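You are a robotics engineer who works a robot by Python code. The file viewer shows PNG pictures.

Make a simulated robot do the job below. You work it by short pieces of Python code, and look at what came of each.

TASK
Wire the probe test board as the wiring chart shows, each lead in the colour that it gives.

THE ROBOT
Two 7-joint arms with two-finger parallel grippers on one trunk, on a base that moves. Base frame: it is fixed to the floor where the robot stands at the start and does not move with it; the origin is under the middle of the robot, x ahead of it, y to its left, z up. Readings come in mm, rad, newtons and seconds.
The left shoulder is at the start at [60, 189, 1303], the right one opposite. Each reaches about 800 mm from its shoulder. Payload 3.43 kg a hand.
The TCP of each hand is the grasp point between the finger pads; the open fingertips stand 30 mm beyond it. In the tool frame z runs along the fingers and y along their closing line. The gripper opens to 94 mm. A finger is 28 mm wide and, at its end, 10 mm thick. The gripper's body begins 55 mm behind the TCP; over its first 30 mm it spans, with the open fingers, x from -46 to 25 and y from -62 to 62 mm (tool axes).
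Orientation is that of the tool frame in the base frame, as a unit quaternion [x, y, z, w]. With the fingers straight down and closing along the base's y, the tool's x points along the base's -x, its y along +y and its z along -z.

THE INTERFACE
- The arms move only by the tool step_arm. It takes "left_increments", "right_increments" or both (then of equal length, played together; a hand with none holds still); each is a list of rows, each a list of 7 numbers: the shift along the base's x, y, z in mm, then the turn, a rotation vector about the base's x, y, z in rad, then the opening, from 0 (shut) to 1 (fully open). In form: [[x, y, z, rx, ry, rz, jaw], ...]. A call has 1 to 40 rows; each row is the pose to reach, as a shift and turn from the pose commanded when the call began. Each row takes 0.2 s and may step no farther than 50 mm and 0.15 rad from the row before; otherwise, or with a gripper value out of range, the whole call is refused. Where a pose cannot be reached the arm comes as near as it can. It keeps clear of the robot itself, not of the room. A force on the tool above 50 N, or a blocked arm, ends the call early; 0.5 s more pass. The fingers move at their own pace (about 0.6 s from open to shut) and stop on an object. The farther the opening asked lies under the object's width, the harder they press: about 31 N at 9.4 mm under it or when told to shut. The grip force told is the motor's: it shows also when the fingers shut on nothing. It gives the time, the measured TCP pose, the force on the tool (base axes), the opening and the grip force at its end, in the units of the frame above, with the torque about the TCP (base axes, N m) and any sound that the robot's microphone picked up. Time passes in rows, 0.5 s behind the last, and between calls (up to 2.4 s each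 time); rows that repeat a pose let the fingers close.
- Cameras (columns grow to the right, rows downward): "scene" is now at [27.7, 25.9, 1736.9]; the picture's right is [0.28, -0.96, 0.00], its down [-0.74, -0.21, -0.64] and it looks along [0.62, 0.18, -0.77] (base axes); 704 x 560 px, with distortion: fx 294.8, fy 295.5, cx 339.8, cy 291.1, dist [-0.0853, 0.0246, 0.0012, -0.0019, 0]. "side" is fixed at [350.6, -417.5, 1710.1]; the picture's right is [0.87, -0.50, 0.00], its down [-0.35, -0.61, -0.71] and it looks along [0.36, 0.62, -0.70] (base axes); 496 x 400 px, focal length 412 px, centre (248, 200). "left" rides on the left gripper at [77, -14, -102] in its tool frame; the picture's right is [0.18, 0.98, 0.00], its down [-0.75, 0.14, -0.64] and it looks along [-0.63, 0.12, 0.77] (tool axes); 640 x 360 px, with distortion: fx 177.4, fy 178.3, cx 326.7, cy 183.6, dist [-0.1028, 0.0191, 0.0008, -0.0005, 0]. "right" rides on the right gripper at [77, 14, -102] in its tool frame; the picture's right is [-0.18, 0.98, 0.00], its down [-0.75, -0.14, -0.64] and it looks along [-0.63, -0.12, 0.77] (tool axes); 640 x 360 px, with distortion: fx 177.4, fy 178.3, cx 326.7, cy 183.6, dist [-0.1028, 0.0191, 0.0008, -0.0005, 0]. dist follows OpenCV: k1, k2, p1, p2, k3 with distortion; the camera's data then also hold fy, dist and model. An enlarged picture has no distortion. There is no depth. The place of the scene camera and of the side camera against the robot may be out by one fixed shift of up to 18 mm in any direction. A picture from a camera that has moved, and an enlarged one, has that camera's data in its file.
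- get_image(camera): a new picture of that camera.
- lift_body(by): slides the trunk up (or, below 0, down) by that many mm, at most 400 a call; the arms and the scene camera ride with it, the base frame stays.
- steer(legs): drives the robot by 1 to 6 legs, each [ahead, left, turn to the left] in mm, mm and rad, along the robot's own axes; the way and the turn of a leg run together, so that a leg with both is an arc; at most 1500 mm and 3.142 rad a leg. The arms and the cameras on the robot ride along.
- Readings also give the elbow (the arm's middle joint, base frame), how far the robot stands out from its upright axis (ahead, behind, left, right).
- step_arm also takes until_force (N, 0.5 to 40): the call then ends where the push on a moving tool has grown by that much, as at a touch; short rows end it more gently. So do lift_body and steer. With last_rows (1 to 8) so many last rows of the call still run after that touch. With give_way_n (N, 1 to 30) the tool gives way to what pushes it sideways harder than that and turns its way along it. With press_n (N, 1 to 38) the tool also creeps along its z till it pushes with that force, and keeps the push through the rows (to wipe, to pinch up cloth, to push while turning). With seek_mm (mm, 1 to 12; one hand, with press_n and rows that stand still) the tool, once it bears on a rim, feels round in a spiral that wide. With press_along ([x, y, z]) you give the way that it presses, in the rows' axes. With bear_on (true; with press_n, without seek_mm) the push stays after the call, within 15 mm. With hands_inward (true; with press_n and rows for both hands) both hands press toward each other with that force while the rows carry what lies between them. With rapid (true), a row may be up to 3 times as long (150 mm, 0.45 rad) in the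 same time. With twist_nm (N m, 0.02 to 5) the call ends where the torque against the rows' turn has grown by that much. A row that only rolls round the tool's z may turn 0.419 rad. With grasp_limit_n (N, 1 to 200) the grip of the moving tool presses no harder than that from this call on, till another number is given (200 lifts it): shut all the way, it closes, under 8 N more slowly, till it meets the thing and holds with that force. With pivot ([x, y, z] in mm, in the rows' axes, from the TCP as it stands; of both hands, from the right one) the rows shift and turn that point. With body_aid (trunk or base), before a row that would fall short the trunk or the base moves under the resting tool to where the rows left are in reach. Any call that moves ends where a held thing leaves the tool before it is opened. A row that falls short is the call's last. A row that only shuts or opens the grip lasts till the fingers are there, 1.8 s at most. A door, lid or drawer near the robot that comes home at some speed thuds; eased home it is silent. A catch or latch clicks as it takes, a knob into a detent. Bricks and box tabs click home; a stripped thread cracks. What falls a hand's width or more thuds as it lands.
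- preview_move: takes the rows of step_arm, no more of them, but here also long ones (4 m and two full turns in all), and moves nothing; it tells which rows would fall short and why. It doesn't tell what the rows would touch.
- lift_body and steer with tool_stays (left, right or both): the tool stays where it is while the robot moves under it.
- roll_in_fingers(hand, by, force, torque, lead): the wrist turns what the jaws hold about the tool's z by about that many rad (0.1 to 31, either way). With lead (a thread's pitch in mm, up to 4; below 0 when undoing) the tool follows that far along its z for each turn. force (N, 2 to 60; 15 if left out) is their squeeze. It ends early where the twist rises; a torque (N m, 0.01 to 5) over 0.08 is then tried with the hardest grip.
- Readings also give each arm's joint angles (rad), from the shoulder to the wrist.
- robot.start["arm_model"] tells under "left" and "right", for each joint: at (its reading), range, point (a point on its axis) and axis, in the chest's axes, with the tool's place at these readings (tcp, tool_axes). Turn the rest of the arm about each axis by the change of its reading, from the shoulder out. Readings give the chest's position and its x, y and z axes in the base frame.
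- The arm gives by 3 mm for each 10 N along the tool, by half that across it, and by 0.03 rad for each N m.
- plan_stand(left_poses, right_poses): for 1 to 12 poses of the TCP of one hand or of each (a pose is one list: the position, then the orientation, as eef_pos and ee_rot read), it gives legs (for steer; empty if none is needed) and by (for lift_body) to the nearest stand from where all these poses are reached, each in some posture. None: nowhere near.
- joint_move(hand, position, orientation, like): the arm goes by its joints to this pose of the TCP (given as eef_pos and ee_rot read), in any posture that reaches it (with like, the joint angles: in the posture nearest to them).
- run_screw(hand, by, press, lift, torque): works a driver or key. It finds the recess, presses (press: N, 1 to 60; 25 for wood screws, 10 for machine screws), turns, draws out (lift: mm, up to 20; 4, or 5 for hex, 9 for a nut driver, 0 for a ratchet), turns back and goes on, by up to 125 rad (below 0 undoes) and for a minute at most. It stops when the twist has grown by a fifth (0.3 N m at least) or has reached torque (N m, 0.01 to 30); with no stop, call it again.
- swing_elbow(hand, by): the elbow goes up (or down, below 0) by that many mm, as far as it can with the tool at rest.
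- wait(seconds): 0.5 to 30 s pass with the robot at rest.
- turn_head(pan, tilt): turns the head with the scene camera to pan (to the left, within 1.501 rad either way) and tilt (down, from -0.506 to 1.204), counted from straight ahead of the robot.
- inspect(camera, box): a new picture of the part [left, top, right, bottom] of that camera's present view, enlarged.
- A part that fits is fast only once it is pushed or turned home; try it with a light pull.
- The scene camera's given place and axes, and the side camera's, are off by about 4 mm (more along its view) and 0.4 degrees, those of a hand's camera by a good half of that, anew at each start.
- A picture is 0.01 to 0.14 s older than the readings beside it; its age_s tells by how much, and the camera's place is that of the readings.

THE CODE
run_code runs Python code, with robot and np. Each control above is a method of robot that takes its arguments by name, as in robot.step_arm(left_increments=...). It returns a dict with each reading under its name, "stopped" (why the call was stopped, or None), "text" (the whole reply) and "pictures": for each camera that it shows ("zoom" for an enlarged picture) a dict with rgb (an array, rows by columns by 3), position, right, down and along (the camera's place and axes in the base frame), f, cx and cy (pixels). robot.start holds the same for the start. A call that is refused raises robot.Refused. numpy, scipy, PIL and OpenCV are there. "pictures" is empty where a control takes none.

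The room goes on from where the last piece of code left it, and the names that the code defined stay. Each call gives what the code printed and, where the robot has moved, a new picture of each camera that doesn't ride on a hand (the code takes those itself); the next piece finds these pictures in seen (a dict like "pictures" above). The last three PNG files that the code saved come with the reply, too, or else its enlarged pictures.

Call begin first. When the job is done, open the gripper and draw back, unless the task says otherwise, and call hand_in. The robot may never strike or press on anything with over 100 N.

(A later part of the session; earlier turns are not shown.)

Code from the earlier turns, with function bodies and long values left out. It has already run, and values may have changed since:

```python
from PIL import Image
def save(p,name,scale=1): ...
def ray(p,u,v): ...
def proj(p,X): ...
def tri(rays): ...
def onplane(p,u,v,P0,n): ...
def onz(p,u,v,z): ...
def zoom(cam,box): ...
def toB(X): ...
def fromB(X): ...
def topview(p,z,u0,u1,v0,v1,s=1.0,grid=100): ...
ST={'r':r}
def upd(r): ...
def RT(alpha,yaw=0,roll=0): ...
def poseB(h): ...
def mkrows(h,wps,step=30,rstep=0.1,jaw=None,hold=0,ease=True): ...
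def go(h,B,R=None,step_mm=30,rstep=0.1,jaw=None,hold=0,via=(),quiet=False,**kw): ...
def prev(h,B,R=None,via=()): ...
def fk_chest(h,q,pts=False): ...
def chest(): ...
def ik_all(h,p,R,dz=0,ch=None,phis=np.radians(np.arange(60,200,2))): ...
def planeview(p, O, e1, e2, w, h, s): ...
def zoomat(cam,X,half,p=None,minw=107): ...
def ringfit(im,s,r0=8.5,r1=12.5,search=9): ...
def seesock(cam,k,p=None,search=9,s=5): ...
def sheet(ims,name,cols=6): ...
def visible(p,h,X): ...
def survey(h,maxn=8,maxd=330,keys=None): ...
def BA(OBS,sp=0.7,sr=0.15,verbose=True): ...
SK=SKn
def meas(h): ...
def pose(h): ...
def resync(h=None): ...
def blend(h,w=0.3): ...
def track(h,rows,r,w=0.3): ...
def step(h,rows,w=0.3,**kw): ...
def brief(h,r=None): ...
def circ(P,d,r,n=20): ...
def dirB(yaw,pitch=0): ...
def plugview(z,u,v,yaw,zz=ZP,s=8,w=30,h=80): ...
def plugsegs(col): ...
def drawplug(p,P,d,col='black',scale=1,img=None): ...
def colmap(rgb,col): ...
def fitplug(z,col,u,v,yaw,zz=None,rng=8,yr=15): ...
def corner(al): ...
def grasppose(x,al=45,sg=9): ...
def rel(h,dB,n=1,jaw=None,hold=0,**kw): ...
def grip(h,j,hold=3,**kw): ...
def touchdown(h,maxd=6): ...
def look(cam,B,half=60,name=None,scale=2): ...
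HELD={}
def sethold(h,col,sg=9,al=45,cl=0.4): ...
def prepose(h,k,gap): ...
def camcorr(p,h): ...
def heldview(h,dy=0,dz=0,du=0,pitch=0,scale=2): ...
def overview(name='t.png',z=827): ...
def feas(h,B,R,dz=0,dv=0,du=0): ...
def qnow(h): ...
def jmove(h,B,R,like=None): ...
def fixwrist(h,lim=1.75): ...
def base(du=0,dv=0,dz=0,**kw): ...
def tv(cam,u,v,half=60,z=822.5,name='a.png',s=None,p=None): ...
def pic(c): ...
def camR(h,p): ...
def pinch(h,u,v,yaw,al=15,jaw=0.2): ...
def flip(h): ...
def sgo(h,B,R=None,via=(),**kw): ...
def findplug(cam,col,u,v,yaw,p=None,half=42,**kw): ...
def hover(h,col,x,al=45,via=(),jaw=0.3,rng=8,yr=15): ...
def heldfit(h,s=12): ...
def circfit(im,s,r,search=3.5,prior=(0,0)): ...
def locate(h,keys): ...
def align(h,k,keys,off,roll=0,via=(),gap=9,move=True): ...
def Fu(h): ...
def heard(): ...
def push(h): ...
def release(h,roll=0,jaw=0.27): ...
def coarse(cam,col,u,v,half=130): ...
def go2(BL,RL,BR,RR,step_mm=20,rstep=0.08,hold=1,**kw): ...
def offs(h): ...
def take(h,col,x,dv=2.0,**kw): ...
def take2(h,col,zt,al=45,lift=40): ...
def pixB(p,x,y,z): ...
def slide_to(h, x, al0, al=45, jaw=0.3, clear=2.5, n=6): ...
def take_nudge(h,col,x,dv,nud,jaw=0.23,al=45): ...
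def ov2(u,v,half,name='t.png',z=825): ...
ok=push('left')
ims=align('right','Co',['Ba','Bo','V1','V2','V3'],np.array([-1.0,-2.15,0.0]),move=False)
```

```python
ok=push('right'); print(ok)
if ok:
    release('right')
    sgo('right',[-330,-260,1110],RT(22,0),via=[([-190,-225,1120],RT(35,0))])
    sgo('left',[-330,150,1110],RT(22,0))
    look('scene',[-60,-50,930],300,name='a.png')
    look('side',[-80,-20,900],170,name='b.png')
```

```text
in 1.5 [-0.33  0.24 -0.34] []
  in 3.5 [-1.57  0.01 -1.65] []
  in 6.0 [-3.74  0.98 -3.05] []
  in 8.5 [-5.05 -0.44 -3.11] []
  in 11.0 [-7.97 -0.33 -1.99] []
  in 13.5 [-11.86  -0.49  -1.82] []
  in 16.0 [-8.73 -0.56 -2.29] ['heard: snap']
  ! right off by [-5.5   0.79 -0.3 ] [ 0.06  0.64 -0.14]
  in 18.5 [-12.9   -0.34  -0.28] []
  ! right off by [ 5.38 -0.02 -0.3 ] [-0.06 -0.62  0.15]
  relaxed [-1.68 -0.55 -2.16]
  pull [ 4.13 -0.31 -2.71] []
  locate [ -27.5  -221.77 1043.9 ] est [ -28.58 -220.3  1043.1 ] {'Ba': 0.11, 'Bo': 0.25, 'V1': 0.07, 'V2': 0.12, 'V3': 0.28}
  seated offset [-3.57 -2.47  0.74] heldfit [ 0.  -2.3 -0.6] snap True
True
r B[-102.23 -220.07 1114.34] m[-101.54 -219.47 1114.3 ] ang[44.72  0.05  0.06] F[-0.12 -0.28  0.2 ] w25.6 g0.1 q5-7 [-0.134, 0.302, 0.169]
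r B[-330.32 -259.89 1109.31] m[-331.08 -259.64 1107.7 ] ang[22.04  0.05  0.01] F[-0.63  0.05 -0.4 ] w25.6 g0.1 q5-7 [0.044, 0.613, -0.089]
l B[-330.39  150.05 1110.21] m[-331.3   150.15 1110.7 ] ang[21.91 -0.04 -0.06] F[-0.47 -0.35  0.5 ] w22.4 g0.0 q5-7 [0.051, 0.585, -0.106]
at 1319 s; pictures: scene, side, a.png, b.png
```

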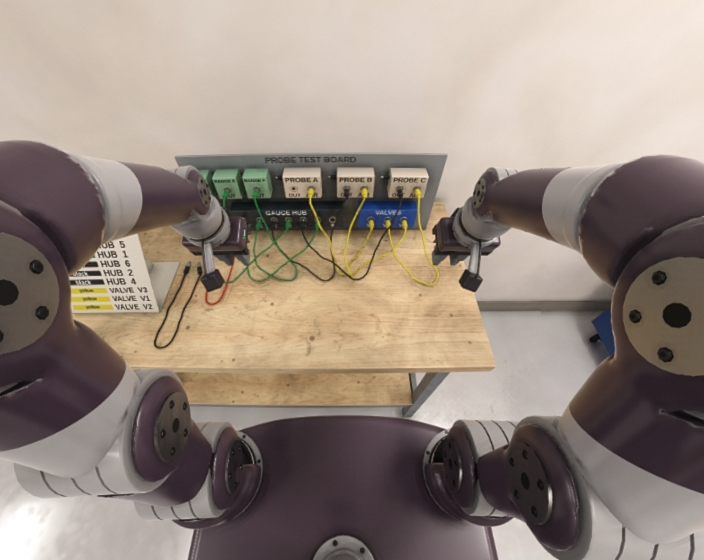

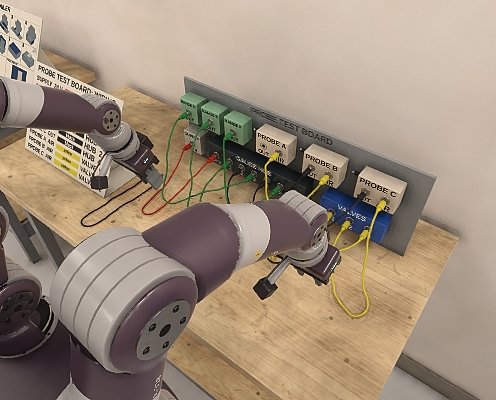

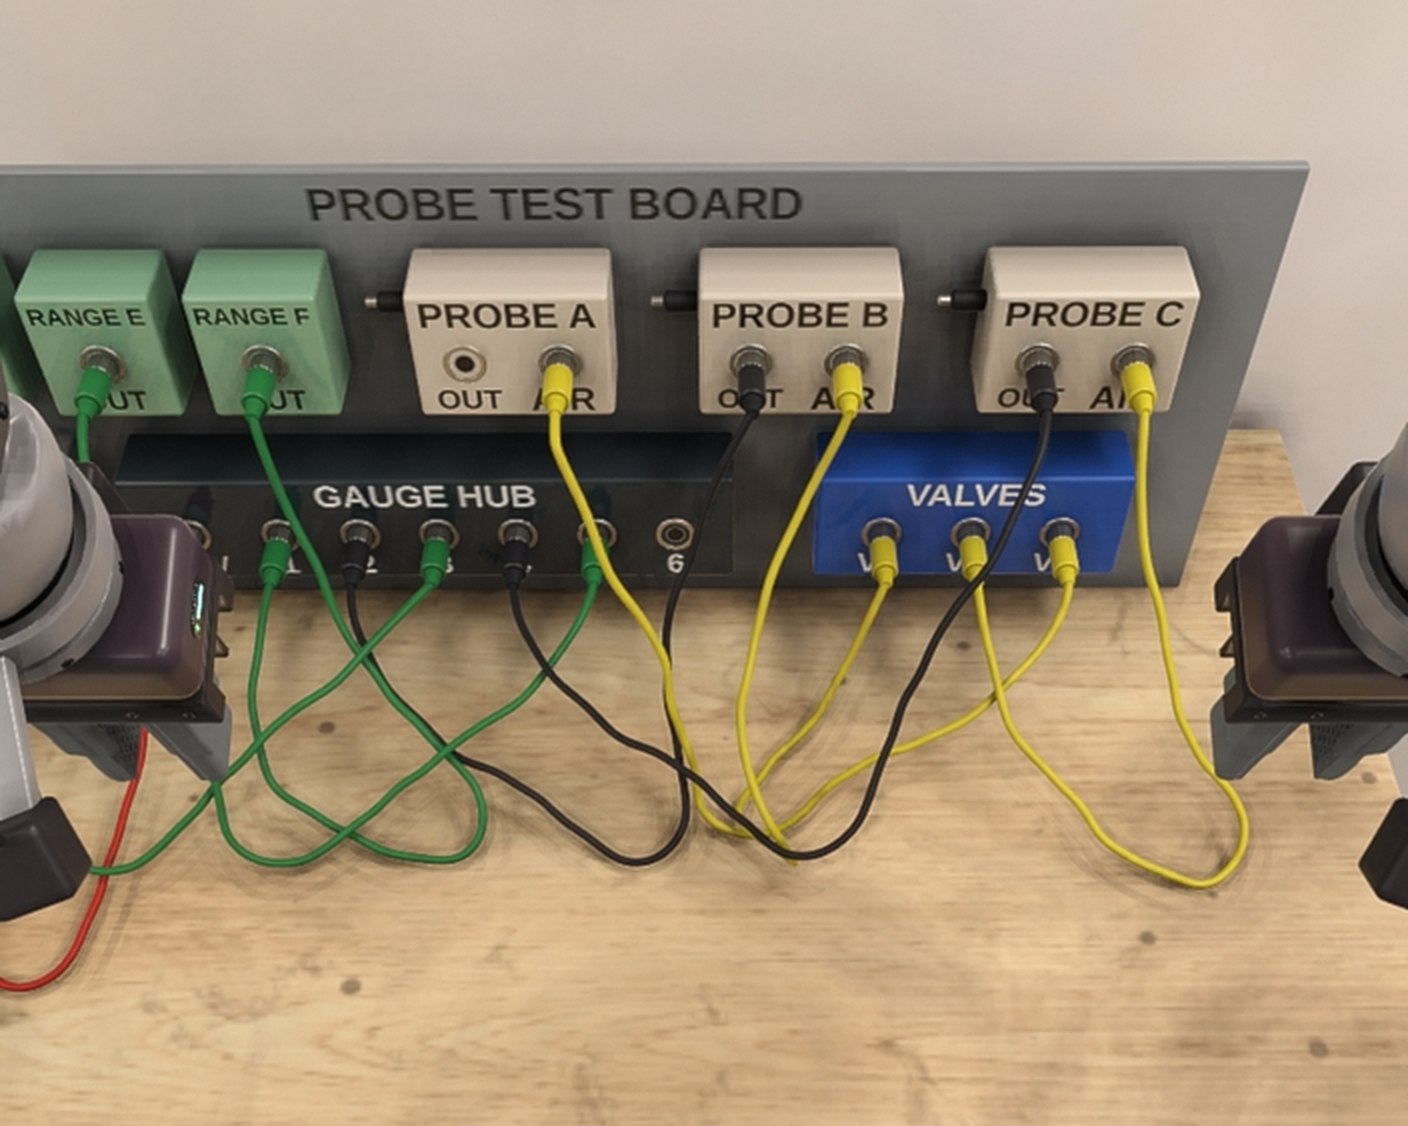

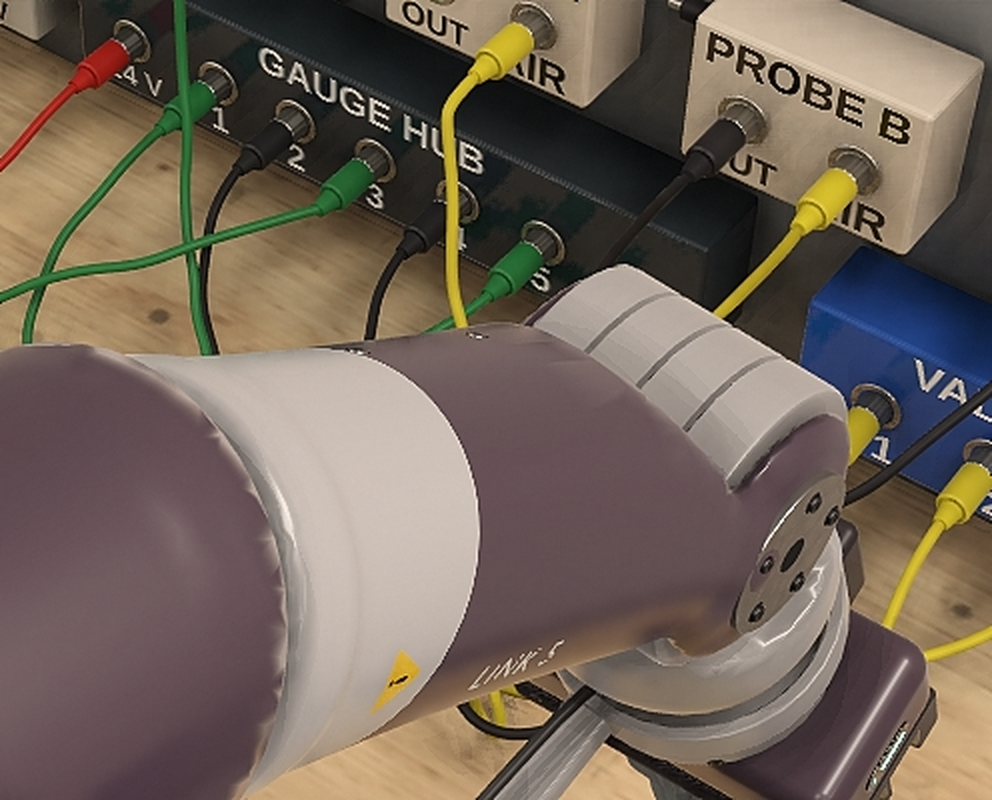

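```python
base(dv=400)
sgo('right',[-300,360,990],RT(35,0),hold=2)
tv('right',-190,410,110,name='a.png')
p=pic('right'); Image.fromarray(p['rgb'][::-1,::-1]).resize((1280,720),Image.LANCZOS).save('b.png')
look('side',[-200,440,930],170,name='c.png')
```

```text
steer None
base [-747.83  342.63 1107.9 ] 0.399
l B[-334.16  550.21 1109.9 ] m[-334.16  550.21 1109.9 ] ang[21.71 -0.03 -0.21] F[-0.   -0.18 -0.02] w22.4 g0.1 q5-7 [0.051, 0.586, -0.105]
r B[-333.02  140.79 1109.8 ] m[-333.02  140.79 1109.8 ] ang[22.12  0.15  0.03] F[ 0.16 -0.03 -0.13] w25.6 g0.1 q5-7 [0.042, 0.616, -0.089]
r B[-299.64  359.98  989.91] m[-298.8   359.92  989.7 ] ang[35.01  0.02  0.  ] F[0.34 0.14 0.1 ] w25.6 g0.0 q5-7 [-1.08, 0.405, 1.6]
at 1326 s; pictures: scene, side, a.png, b.png, c.png
```

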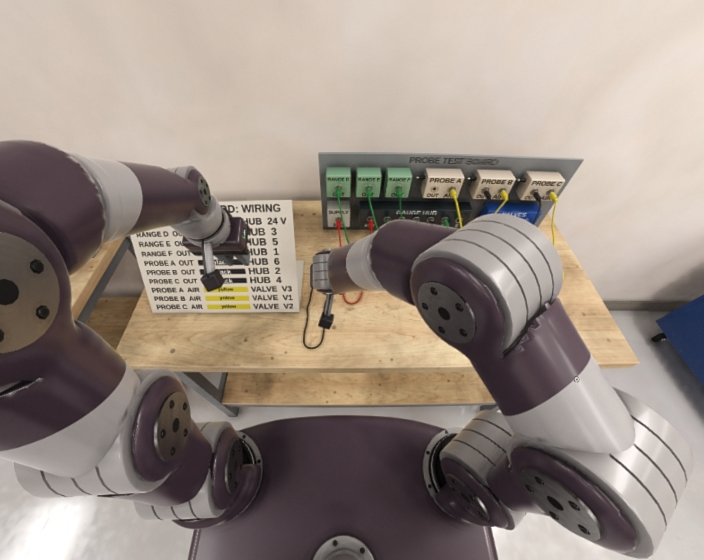

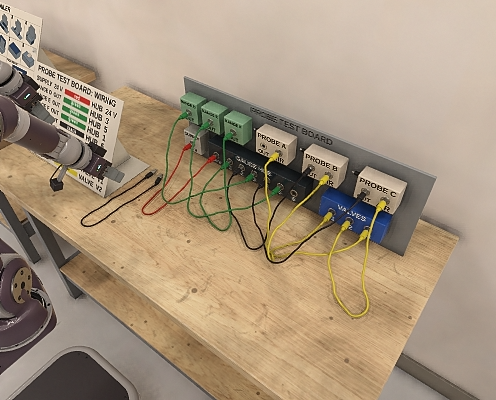

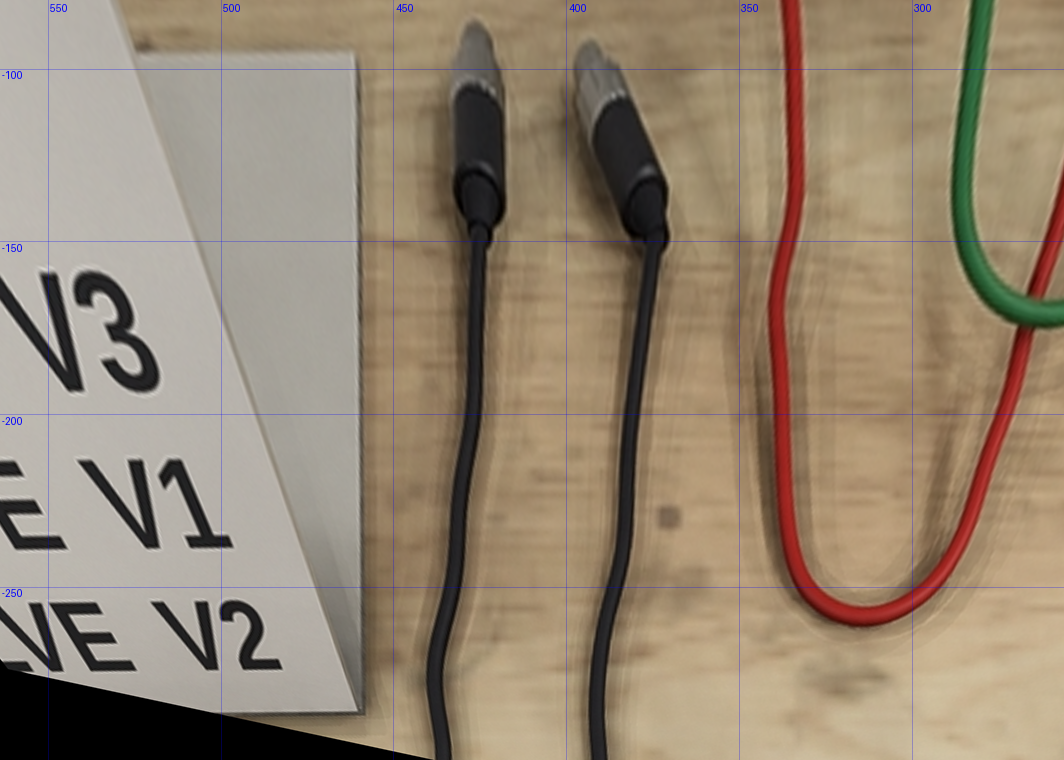

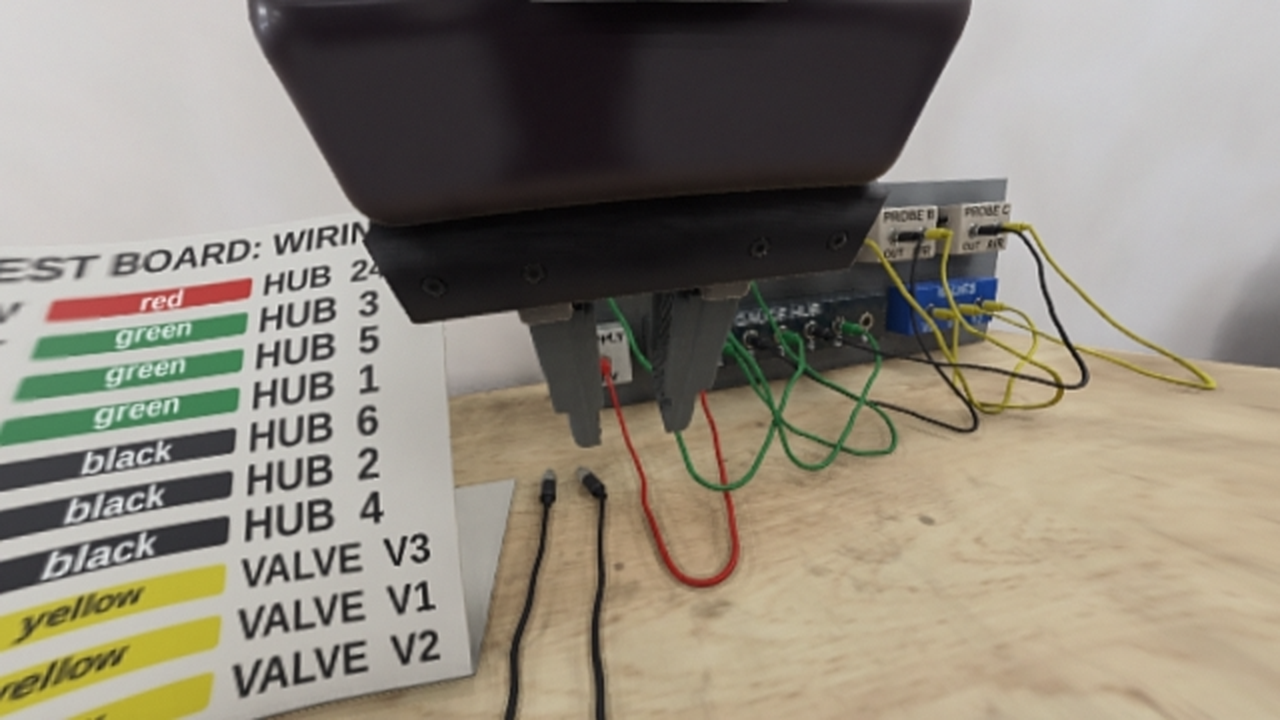

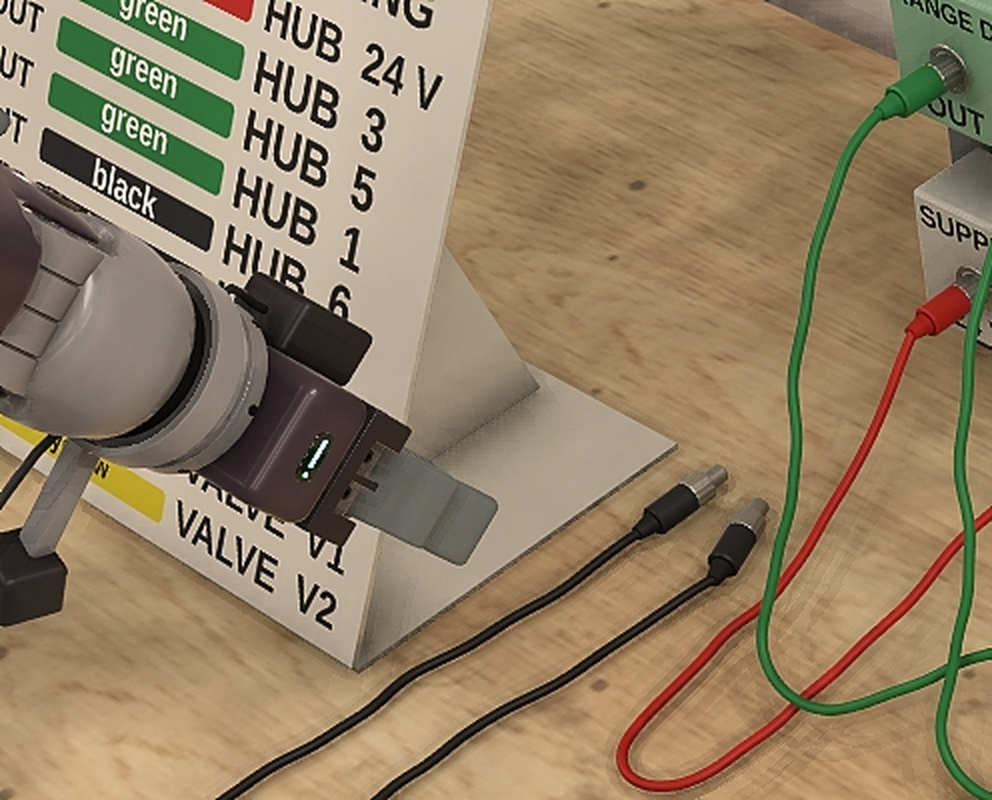

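```python
x,q,im=hover('right','black',[-136,379,20],rng=8,jaw=0.26,via=[([-220,360,945],RT(35,15))])
xr=x
Image.fromarray(im).resize((1280,716)).save('a.png')
look('side',[-190,400,930],150,name='c.png')
```

```text
r B[-144.06  375.93  910.94] m[-143.55  375.82  911.  ] ang[44.98 20.03  0.  ] F[ 0.69  0.33 -0.21] w24.4 g0.0 q5-7 [-1.297, 0.035, 1.33]
  find right black [-136.33  382.52   21.23] 0.78
at 1328 s; pictures: scene, side, a.png, c.png
```

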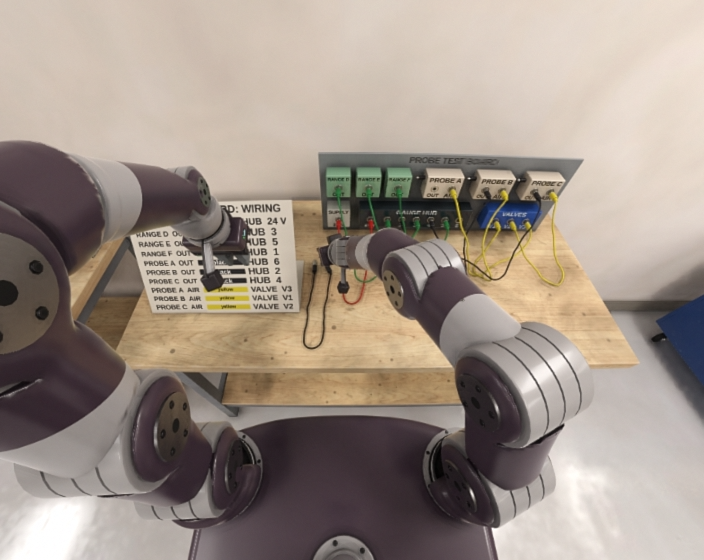

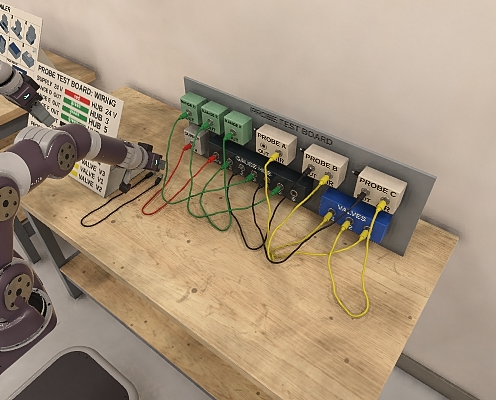

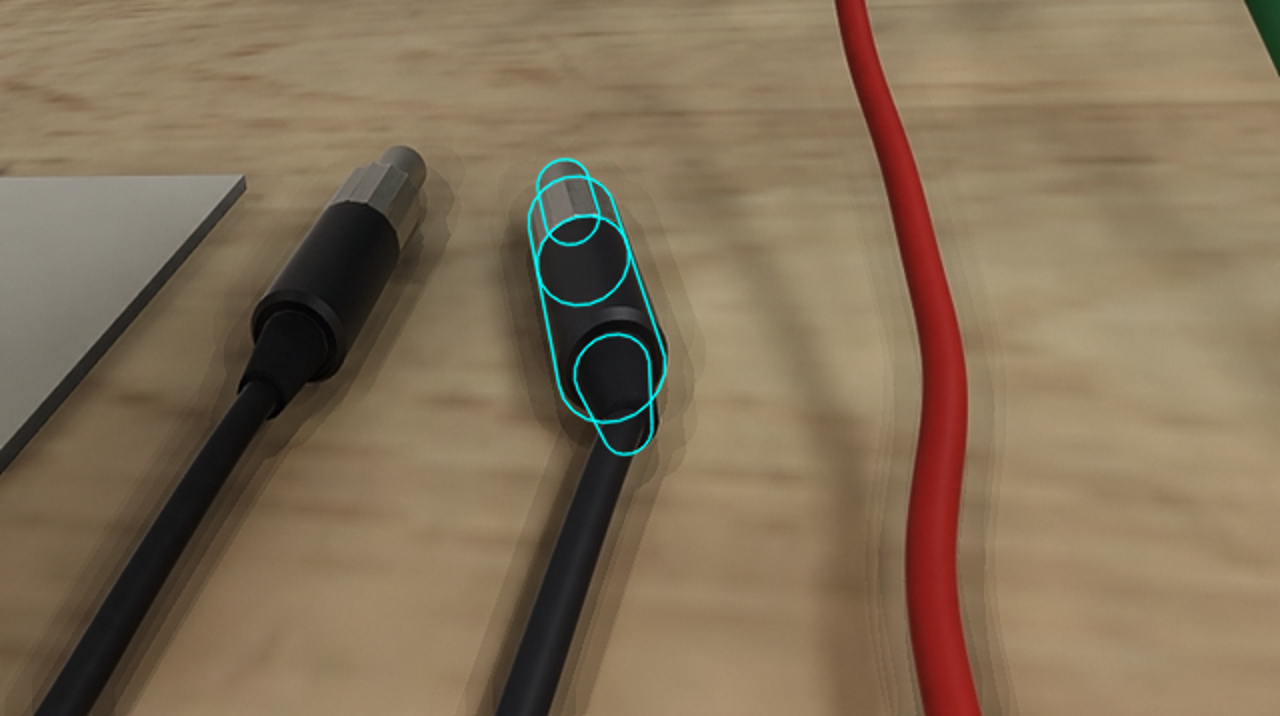

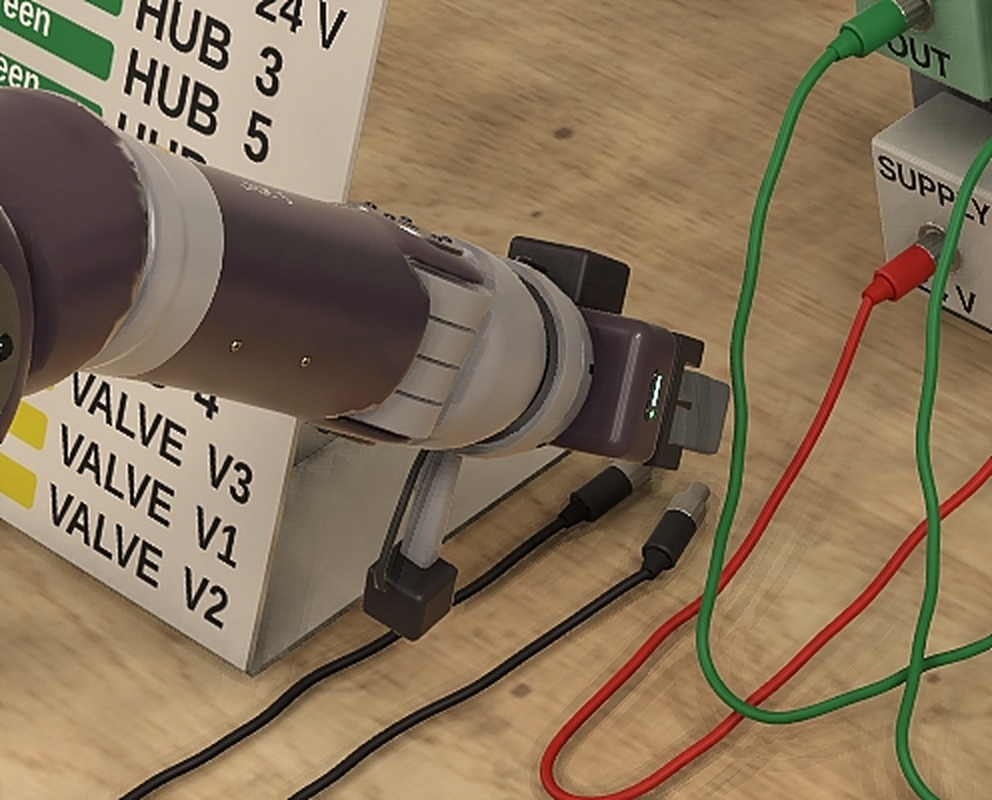

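```python
v=take('right','black',xr,dv=1.5)
Image.fromarray(v).save('a.png')
sgo('right',[-235,340,985],RT(36,8),via=[([-170,372,940],RT(40,14))],step_mm=15,hold=1)
sgo('right',[-270,200,1000],RT(32,0),step_mm=12,hold=2)
tv('scene',-260,330,200,z=825,name='b.png')
tv('side',-260,330,200,z=825,name='c.png')
```

```text
touch True -0.4
r B[-149.27  379.04  891.05] m[-150.1   378.54  891.6 ] ang[44.97 21.4  -0.12] F[ 0.09 -0.58 -0.5 ] w13.8 g30.9 q5-7 [-1.272, 0.023, 1.29]
  heldfit dv -2.00 dz 0.90 sc 5.4
r B[-235.11  340.48  984.97] m[-235.38  341.6   984.9 ] ang[36.07  7.96  0.02] F[-0.18  0.08 -0.8 ] w13.8 g30.9 q5-7 [-0.986, 0.234, 1.244]
r B[-269.89  199.81  999.94] m[-269.62  199.37  999.8 ] ang[31.99  0.    0.01] F[-0.77 -0.5   0.09] w13.8 g31.1 q5-7 [-0.82, 0.101, 0.939]
at 1341 s; pictures: scene, side, a.png, b.png, c.png
```

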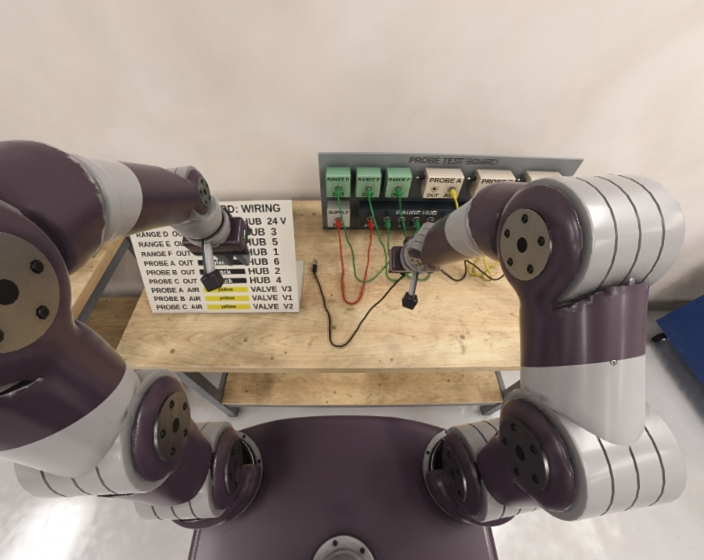

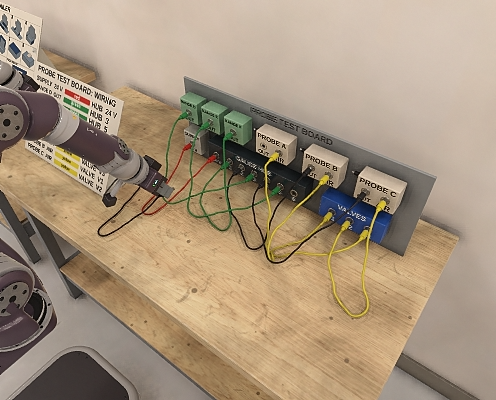

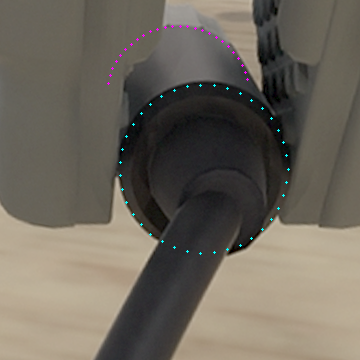

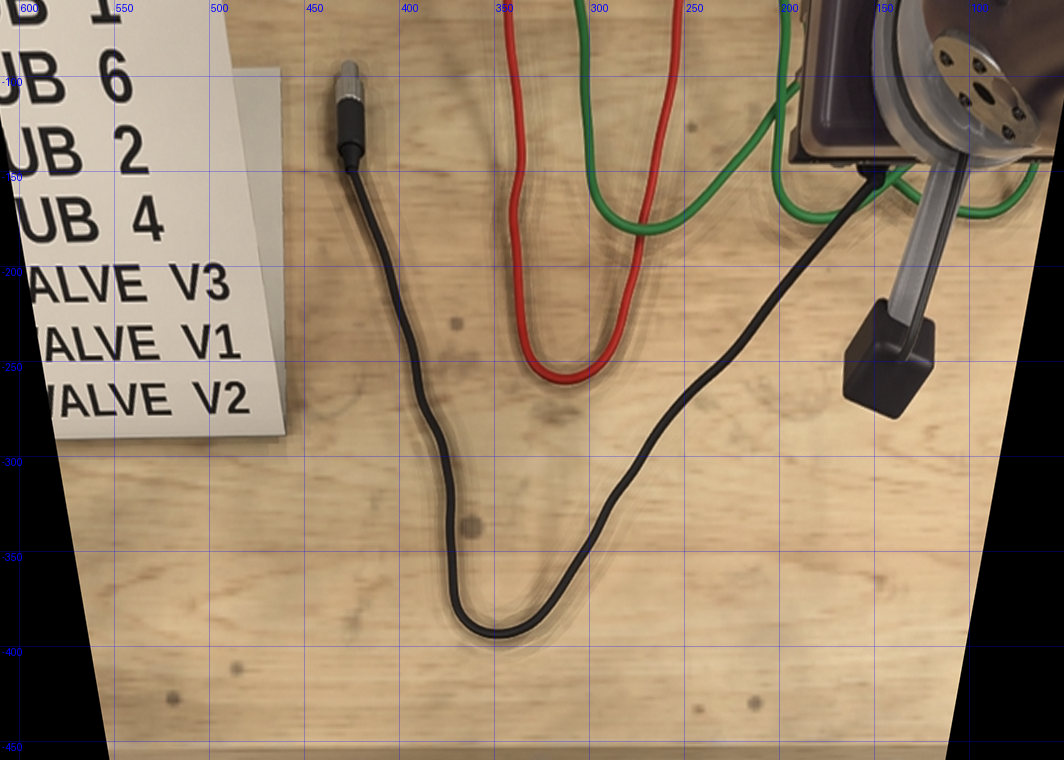

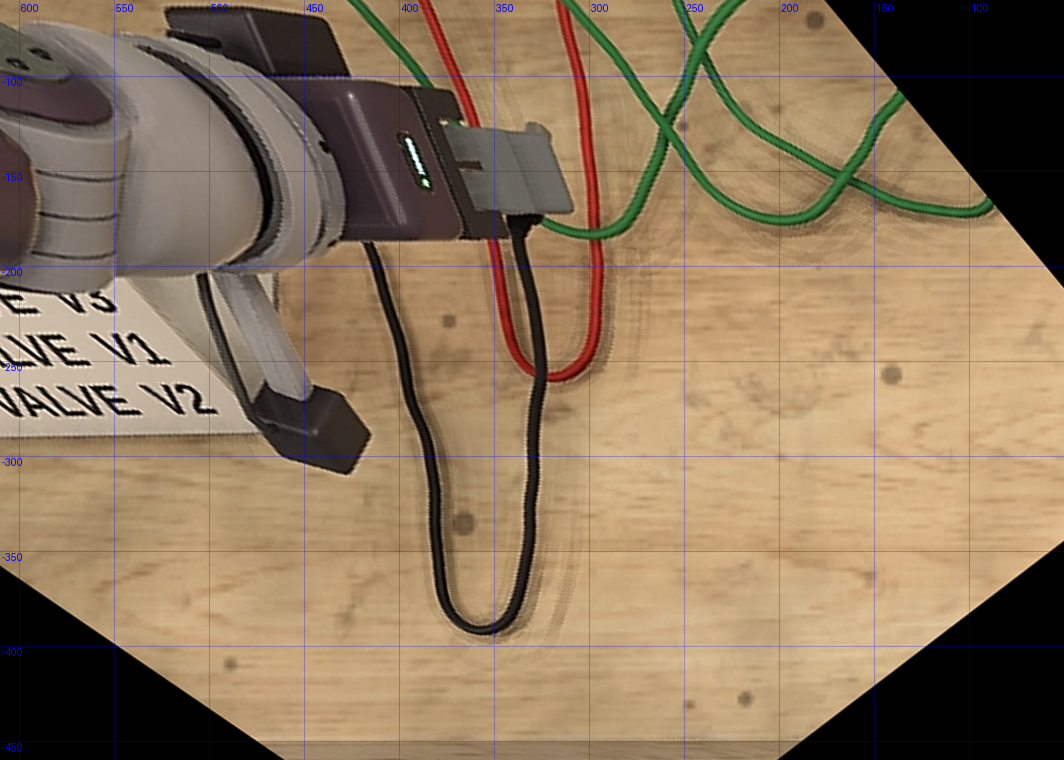

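```python
sgo('right',[-270,190,950],RT(32,0),step_mm=12,hold=1)
base(du=-150,dv=-50)
tv('scene',-290,330,200,z=825,name='b.png')
```

```text
r B[-269.88  189.53  949.97] m[-269.61  188.43  949.9 ] ang[31.99  0.01  0.04] F[-0.52  0.32  0.  ] w13.8 g31.1 q5-7 [-0.96, 0.072, 1.054]
steer None
base [-899.95  292.3  1106.7 ] 0.396
l B[-484.01  500.89 1110.5 ] m[-484.01  500.89 1110.5 ] ang[21.59  0.08 -0.21] F[ 0.2  -0.06 -0.09] w22.4 g0.0 q5-7 [0.051, 0.586, -0.105]
r B[-419.96  138.44  950.3 ] m[-419.96  138.44  950.3 ] ang[31.87  0.16  0.12] F[ 0.07  0.   -0.12] w13.8 g30.8 q5-7 [-0.96, 0.072, 1.054]
at 1346 s; pictures: scene, side, b.png
```

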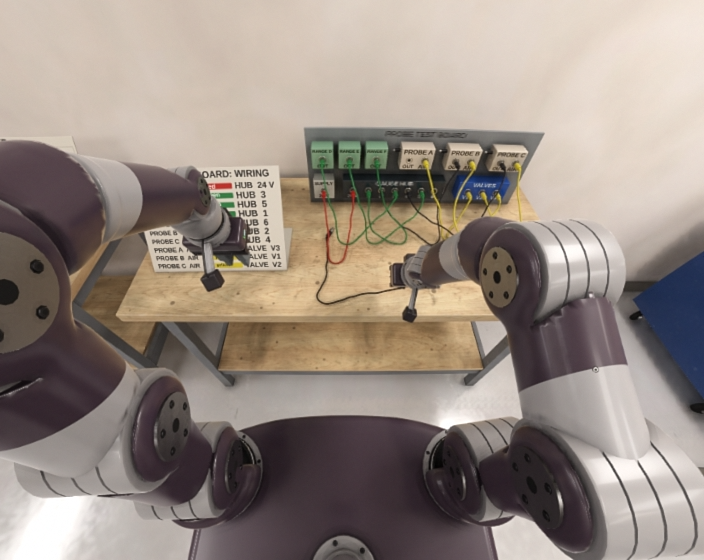

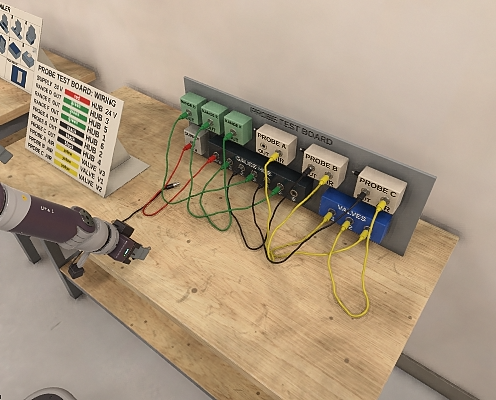

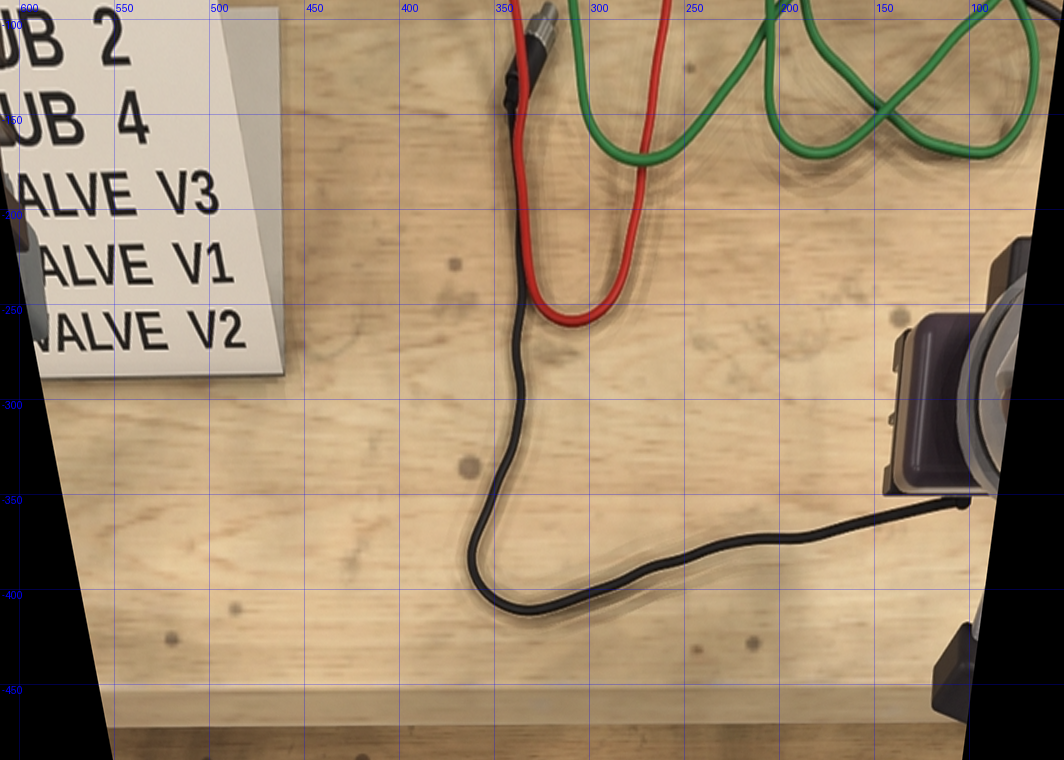

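```python
sgo('left',[-330,345,940],RT(15,0),via=[([-420,370,1050],RT(18,0))],jaw=0.14,hold=2)
tv('left',-270,340,90,name='a.png')
look('side',[-170,330,830],90,name='b.png')
```

```text
l B[-330.24  345.05  939.73] m[-330.81  345.16  939.1 ] ang[15.09 -0.01  0.11] F[ 0.86 -0.2   0.02] w13.3 g0.1 q5-7 [-0.157, 0.55, 0.417]
at 1349 s; pictures: scene, side, a.png, b.png
```

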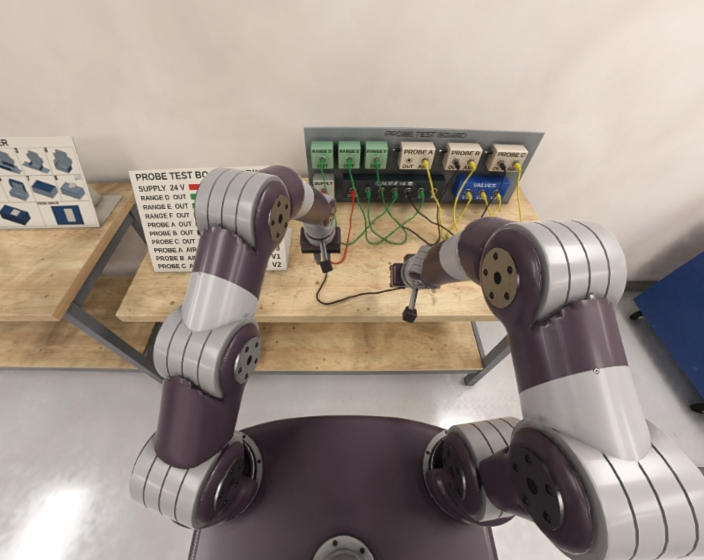

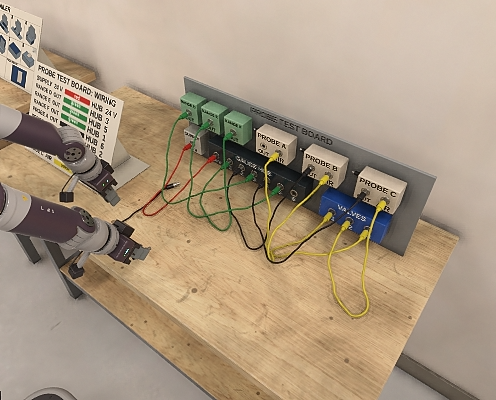

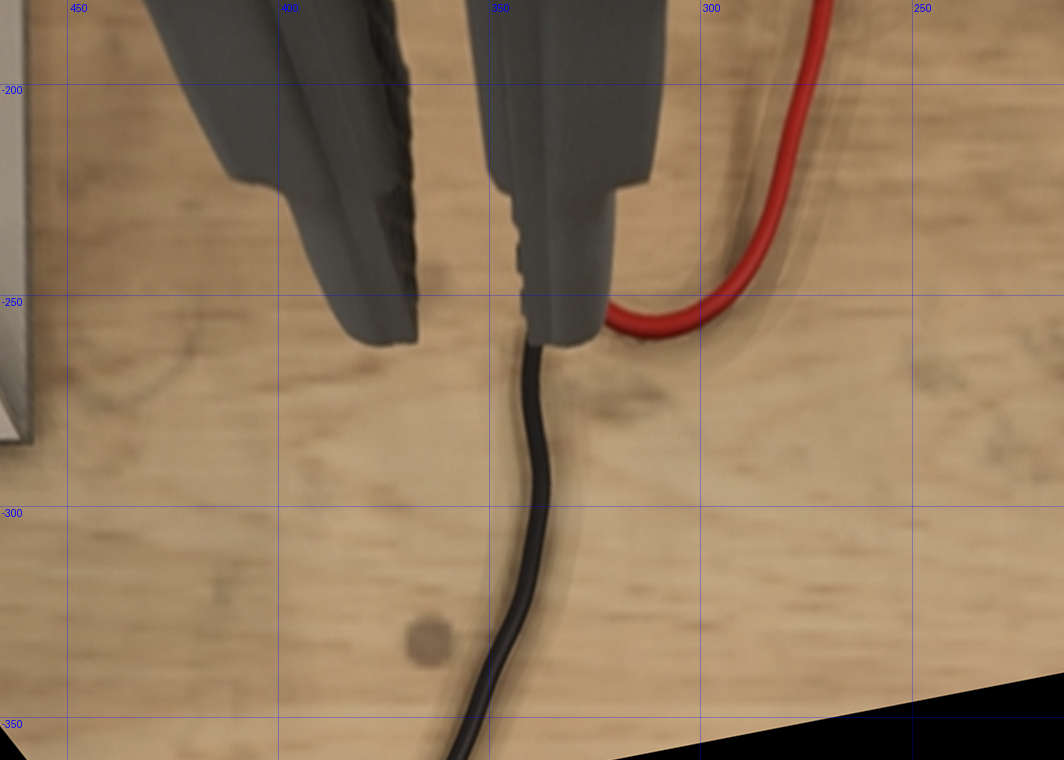

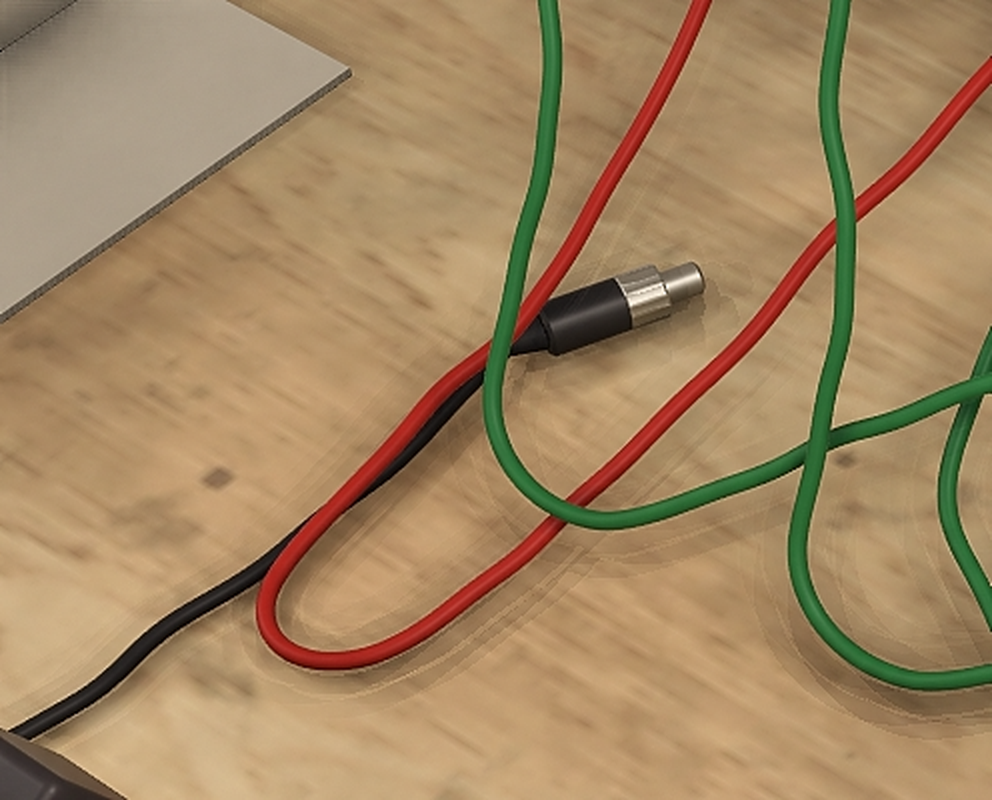

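```python
pinch('left',-291,339,0,al=15,jaw=0.15)
if ST['r']['left_gripper_width']>2:
    rel('left',[0,0,3],1)
    sgo('left',[-330,385,857],RT(15,10),step_mm=7,rstep=0.04,hold=1)
    look('side',[-200,350,830],90,name='a.png')
    sgo('left',[-410,385,862],RT(15,10),step_mm=8,hold=1)
    look('side',[-260,360,830],110,name='b.png')
```

```text
l B[-288.75  338.77  855.49] m[-288.85  338.25  855.7 ] ang[15.02  0.   -0.06] F[-0.02 -0.32  0.6 ] w13.3 g0.0 q5-7 [-0.136, 0.538, 0.389]
touch True -0.40124142010745345
l B[-289.3   337.93  852.1 ] m[-289.66  337.61  852.  ] ang[15.03  0.05 -0.07] F[-0.06  0.1   0.  ] w3.6 g31.1 q5-7 [-0.136, 0.536, 0.389]
l B[-330.04  384.88  857.45] m[-330.13  384.61  858.5 ] ang[15.03  9.97  0.01] F[-0.06  0.89  0.3 ] w3.6 g30.7 q5-7 [-0.269, 0.393, 0.635]
l B[-409.84  384.99  862.33] m[-409.46  384.95  863.1 ] ang[15.05  9.97 -0.03] F[ 0.59 -0.14 -0.6 ] w3.6 g31.7 q5-7 [-0.595, 0.202, 1.018]
at 1361 s; pictures: scene, side, a.png, b.png
```

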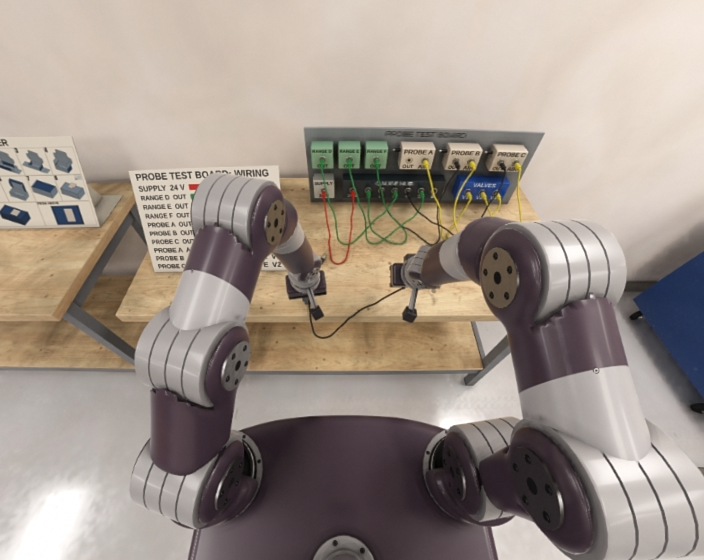

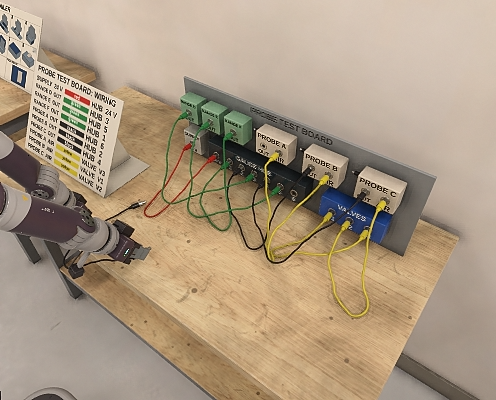

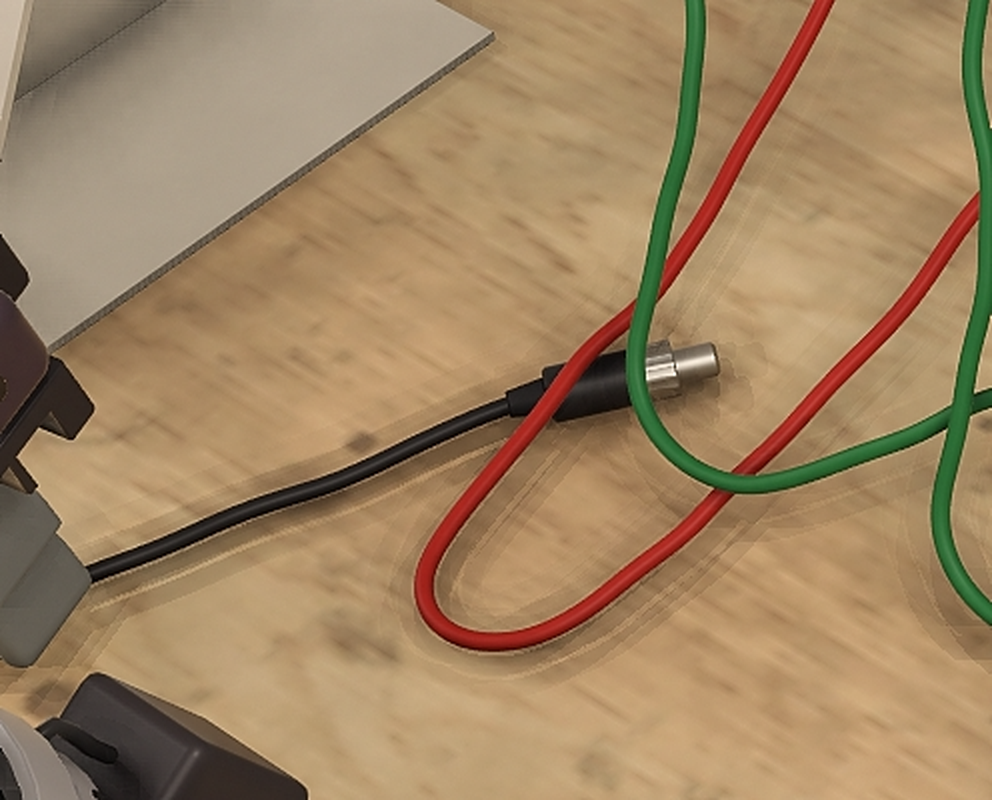

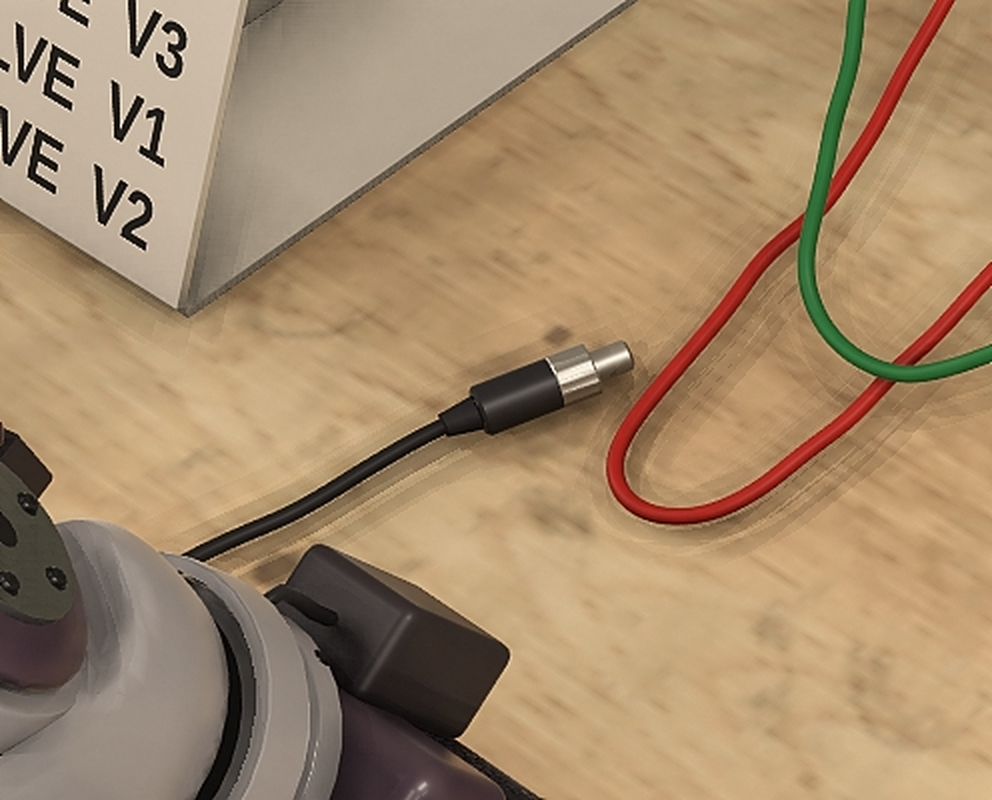

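```python
go2([-425,385,980],RT(15,10),[-420,150,1000],RT(30,-3),step_mm=8)
look('scene',[-300,340,870],130,name='a.png')
go2([-425,380,1095],RT(15,10),[-400,160,1070],RT(30,-5),step_mm=10,hold=3)
look('scene',[-350,330,950],200,name='b.png')
look('side',[-350,330,950],150,name='c.png')
```

```text
l B[-424.48  385.02  980.21] m[-423.28  385.06  980.7 ] ang[15.05  9.97 -0.03] F[ 0.11 -0.26  0.2 ] w3.6 g31.5 q5-7 [-0.271, 0.447, 0.689]
r B[-420.34  150.45  999.88] m[-421.15  151.5   999.6 ] ang[30.07 -3.03 -0.  ] F[-0.67 -0.05 -0.5 ] w13.8 g31.7 q5-7 [-0.724, 0.164, 0.908]
l B[-425.05  380.06 1094.88] m[-425.18  380.21 1094.6 ] ang[15.05  9.97 -0.03] F[-0.44  0.2  -0.24] w3.6 g30.8 q5-7 [-0.164, 0.806, 0.567]
r B[-400.18  160.09 1069.85] m[-400.61  160.29 1069.5 ] ang[29.98 -5.03  0.07] F[0.24 0.23 0.03] w13.8 g31.0 q5-7 [-0.379, 0.38, 0.6]
at 1370 s; pictures: scene, side, a.png, b.png, c.png
```

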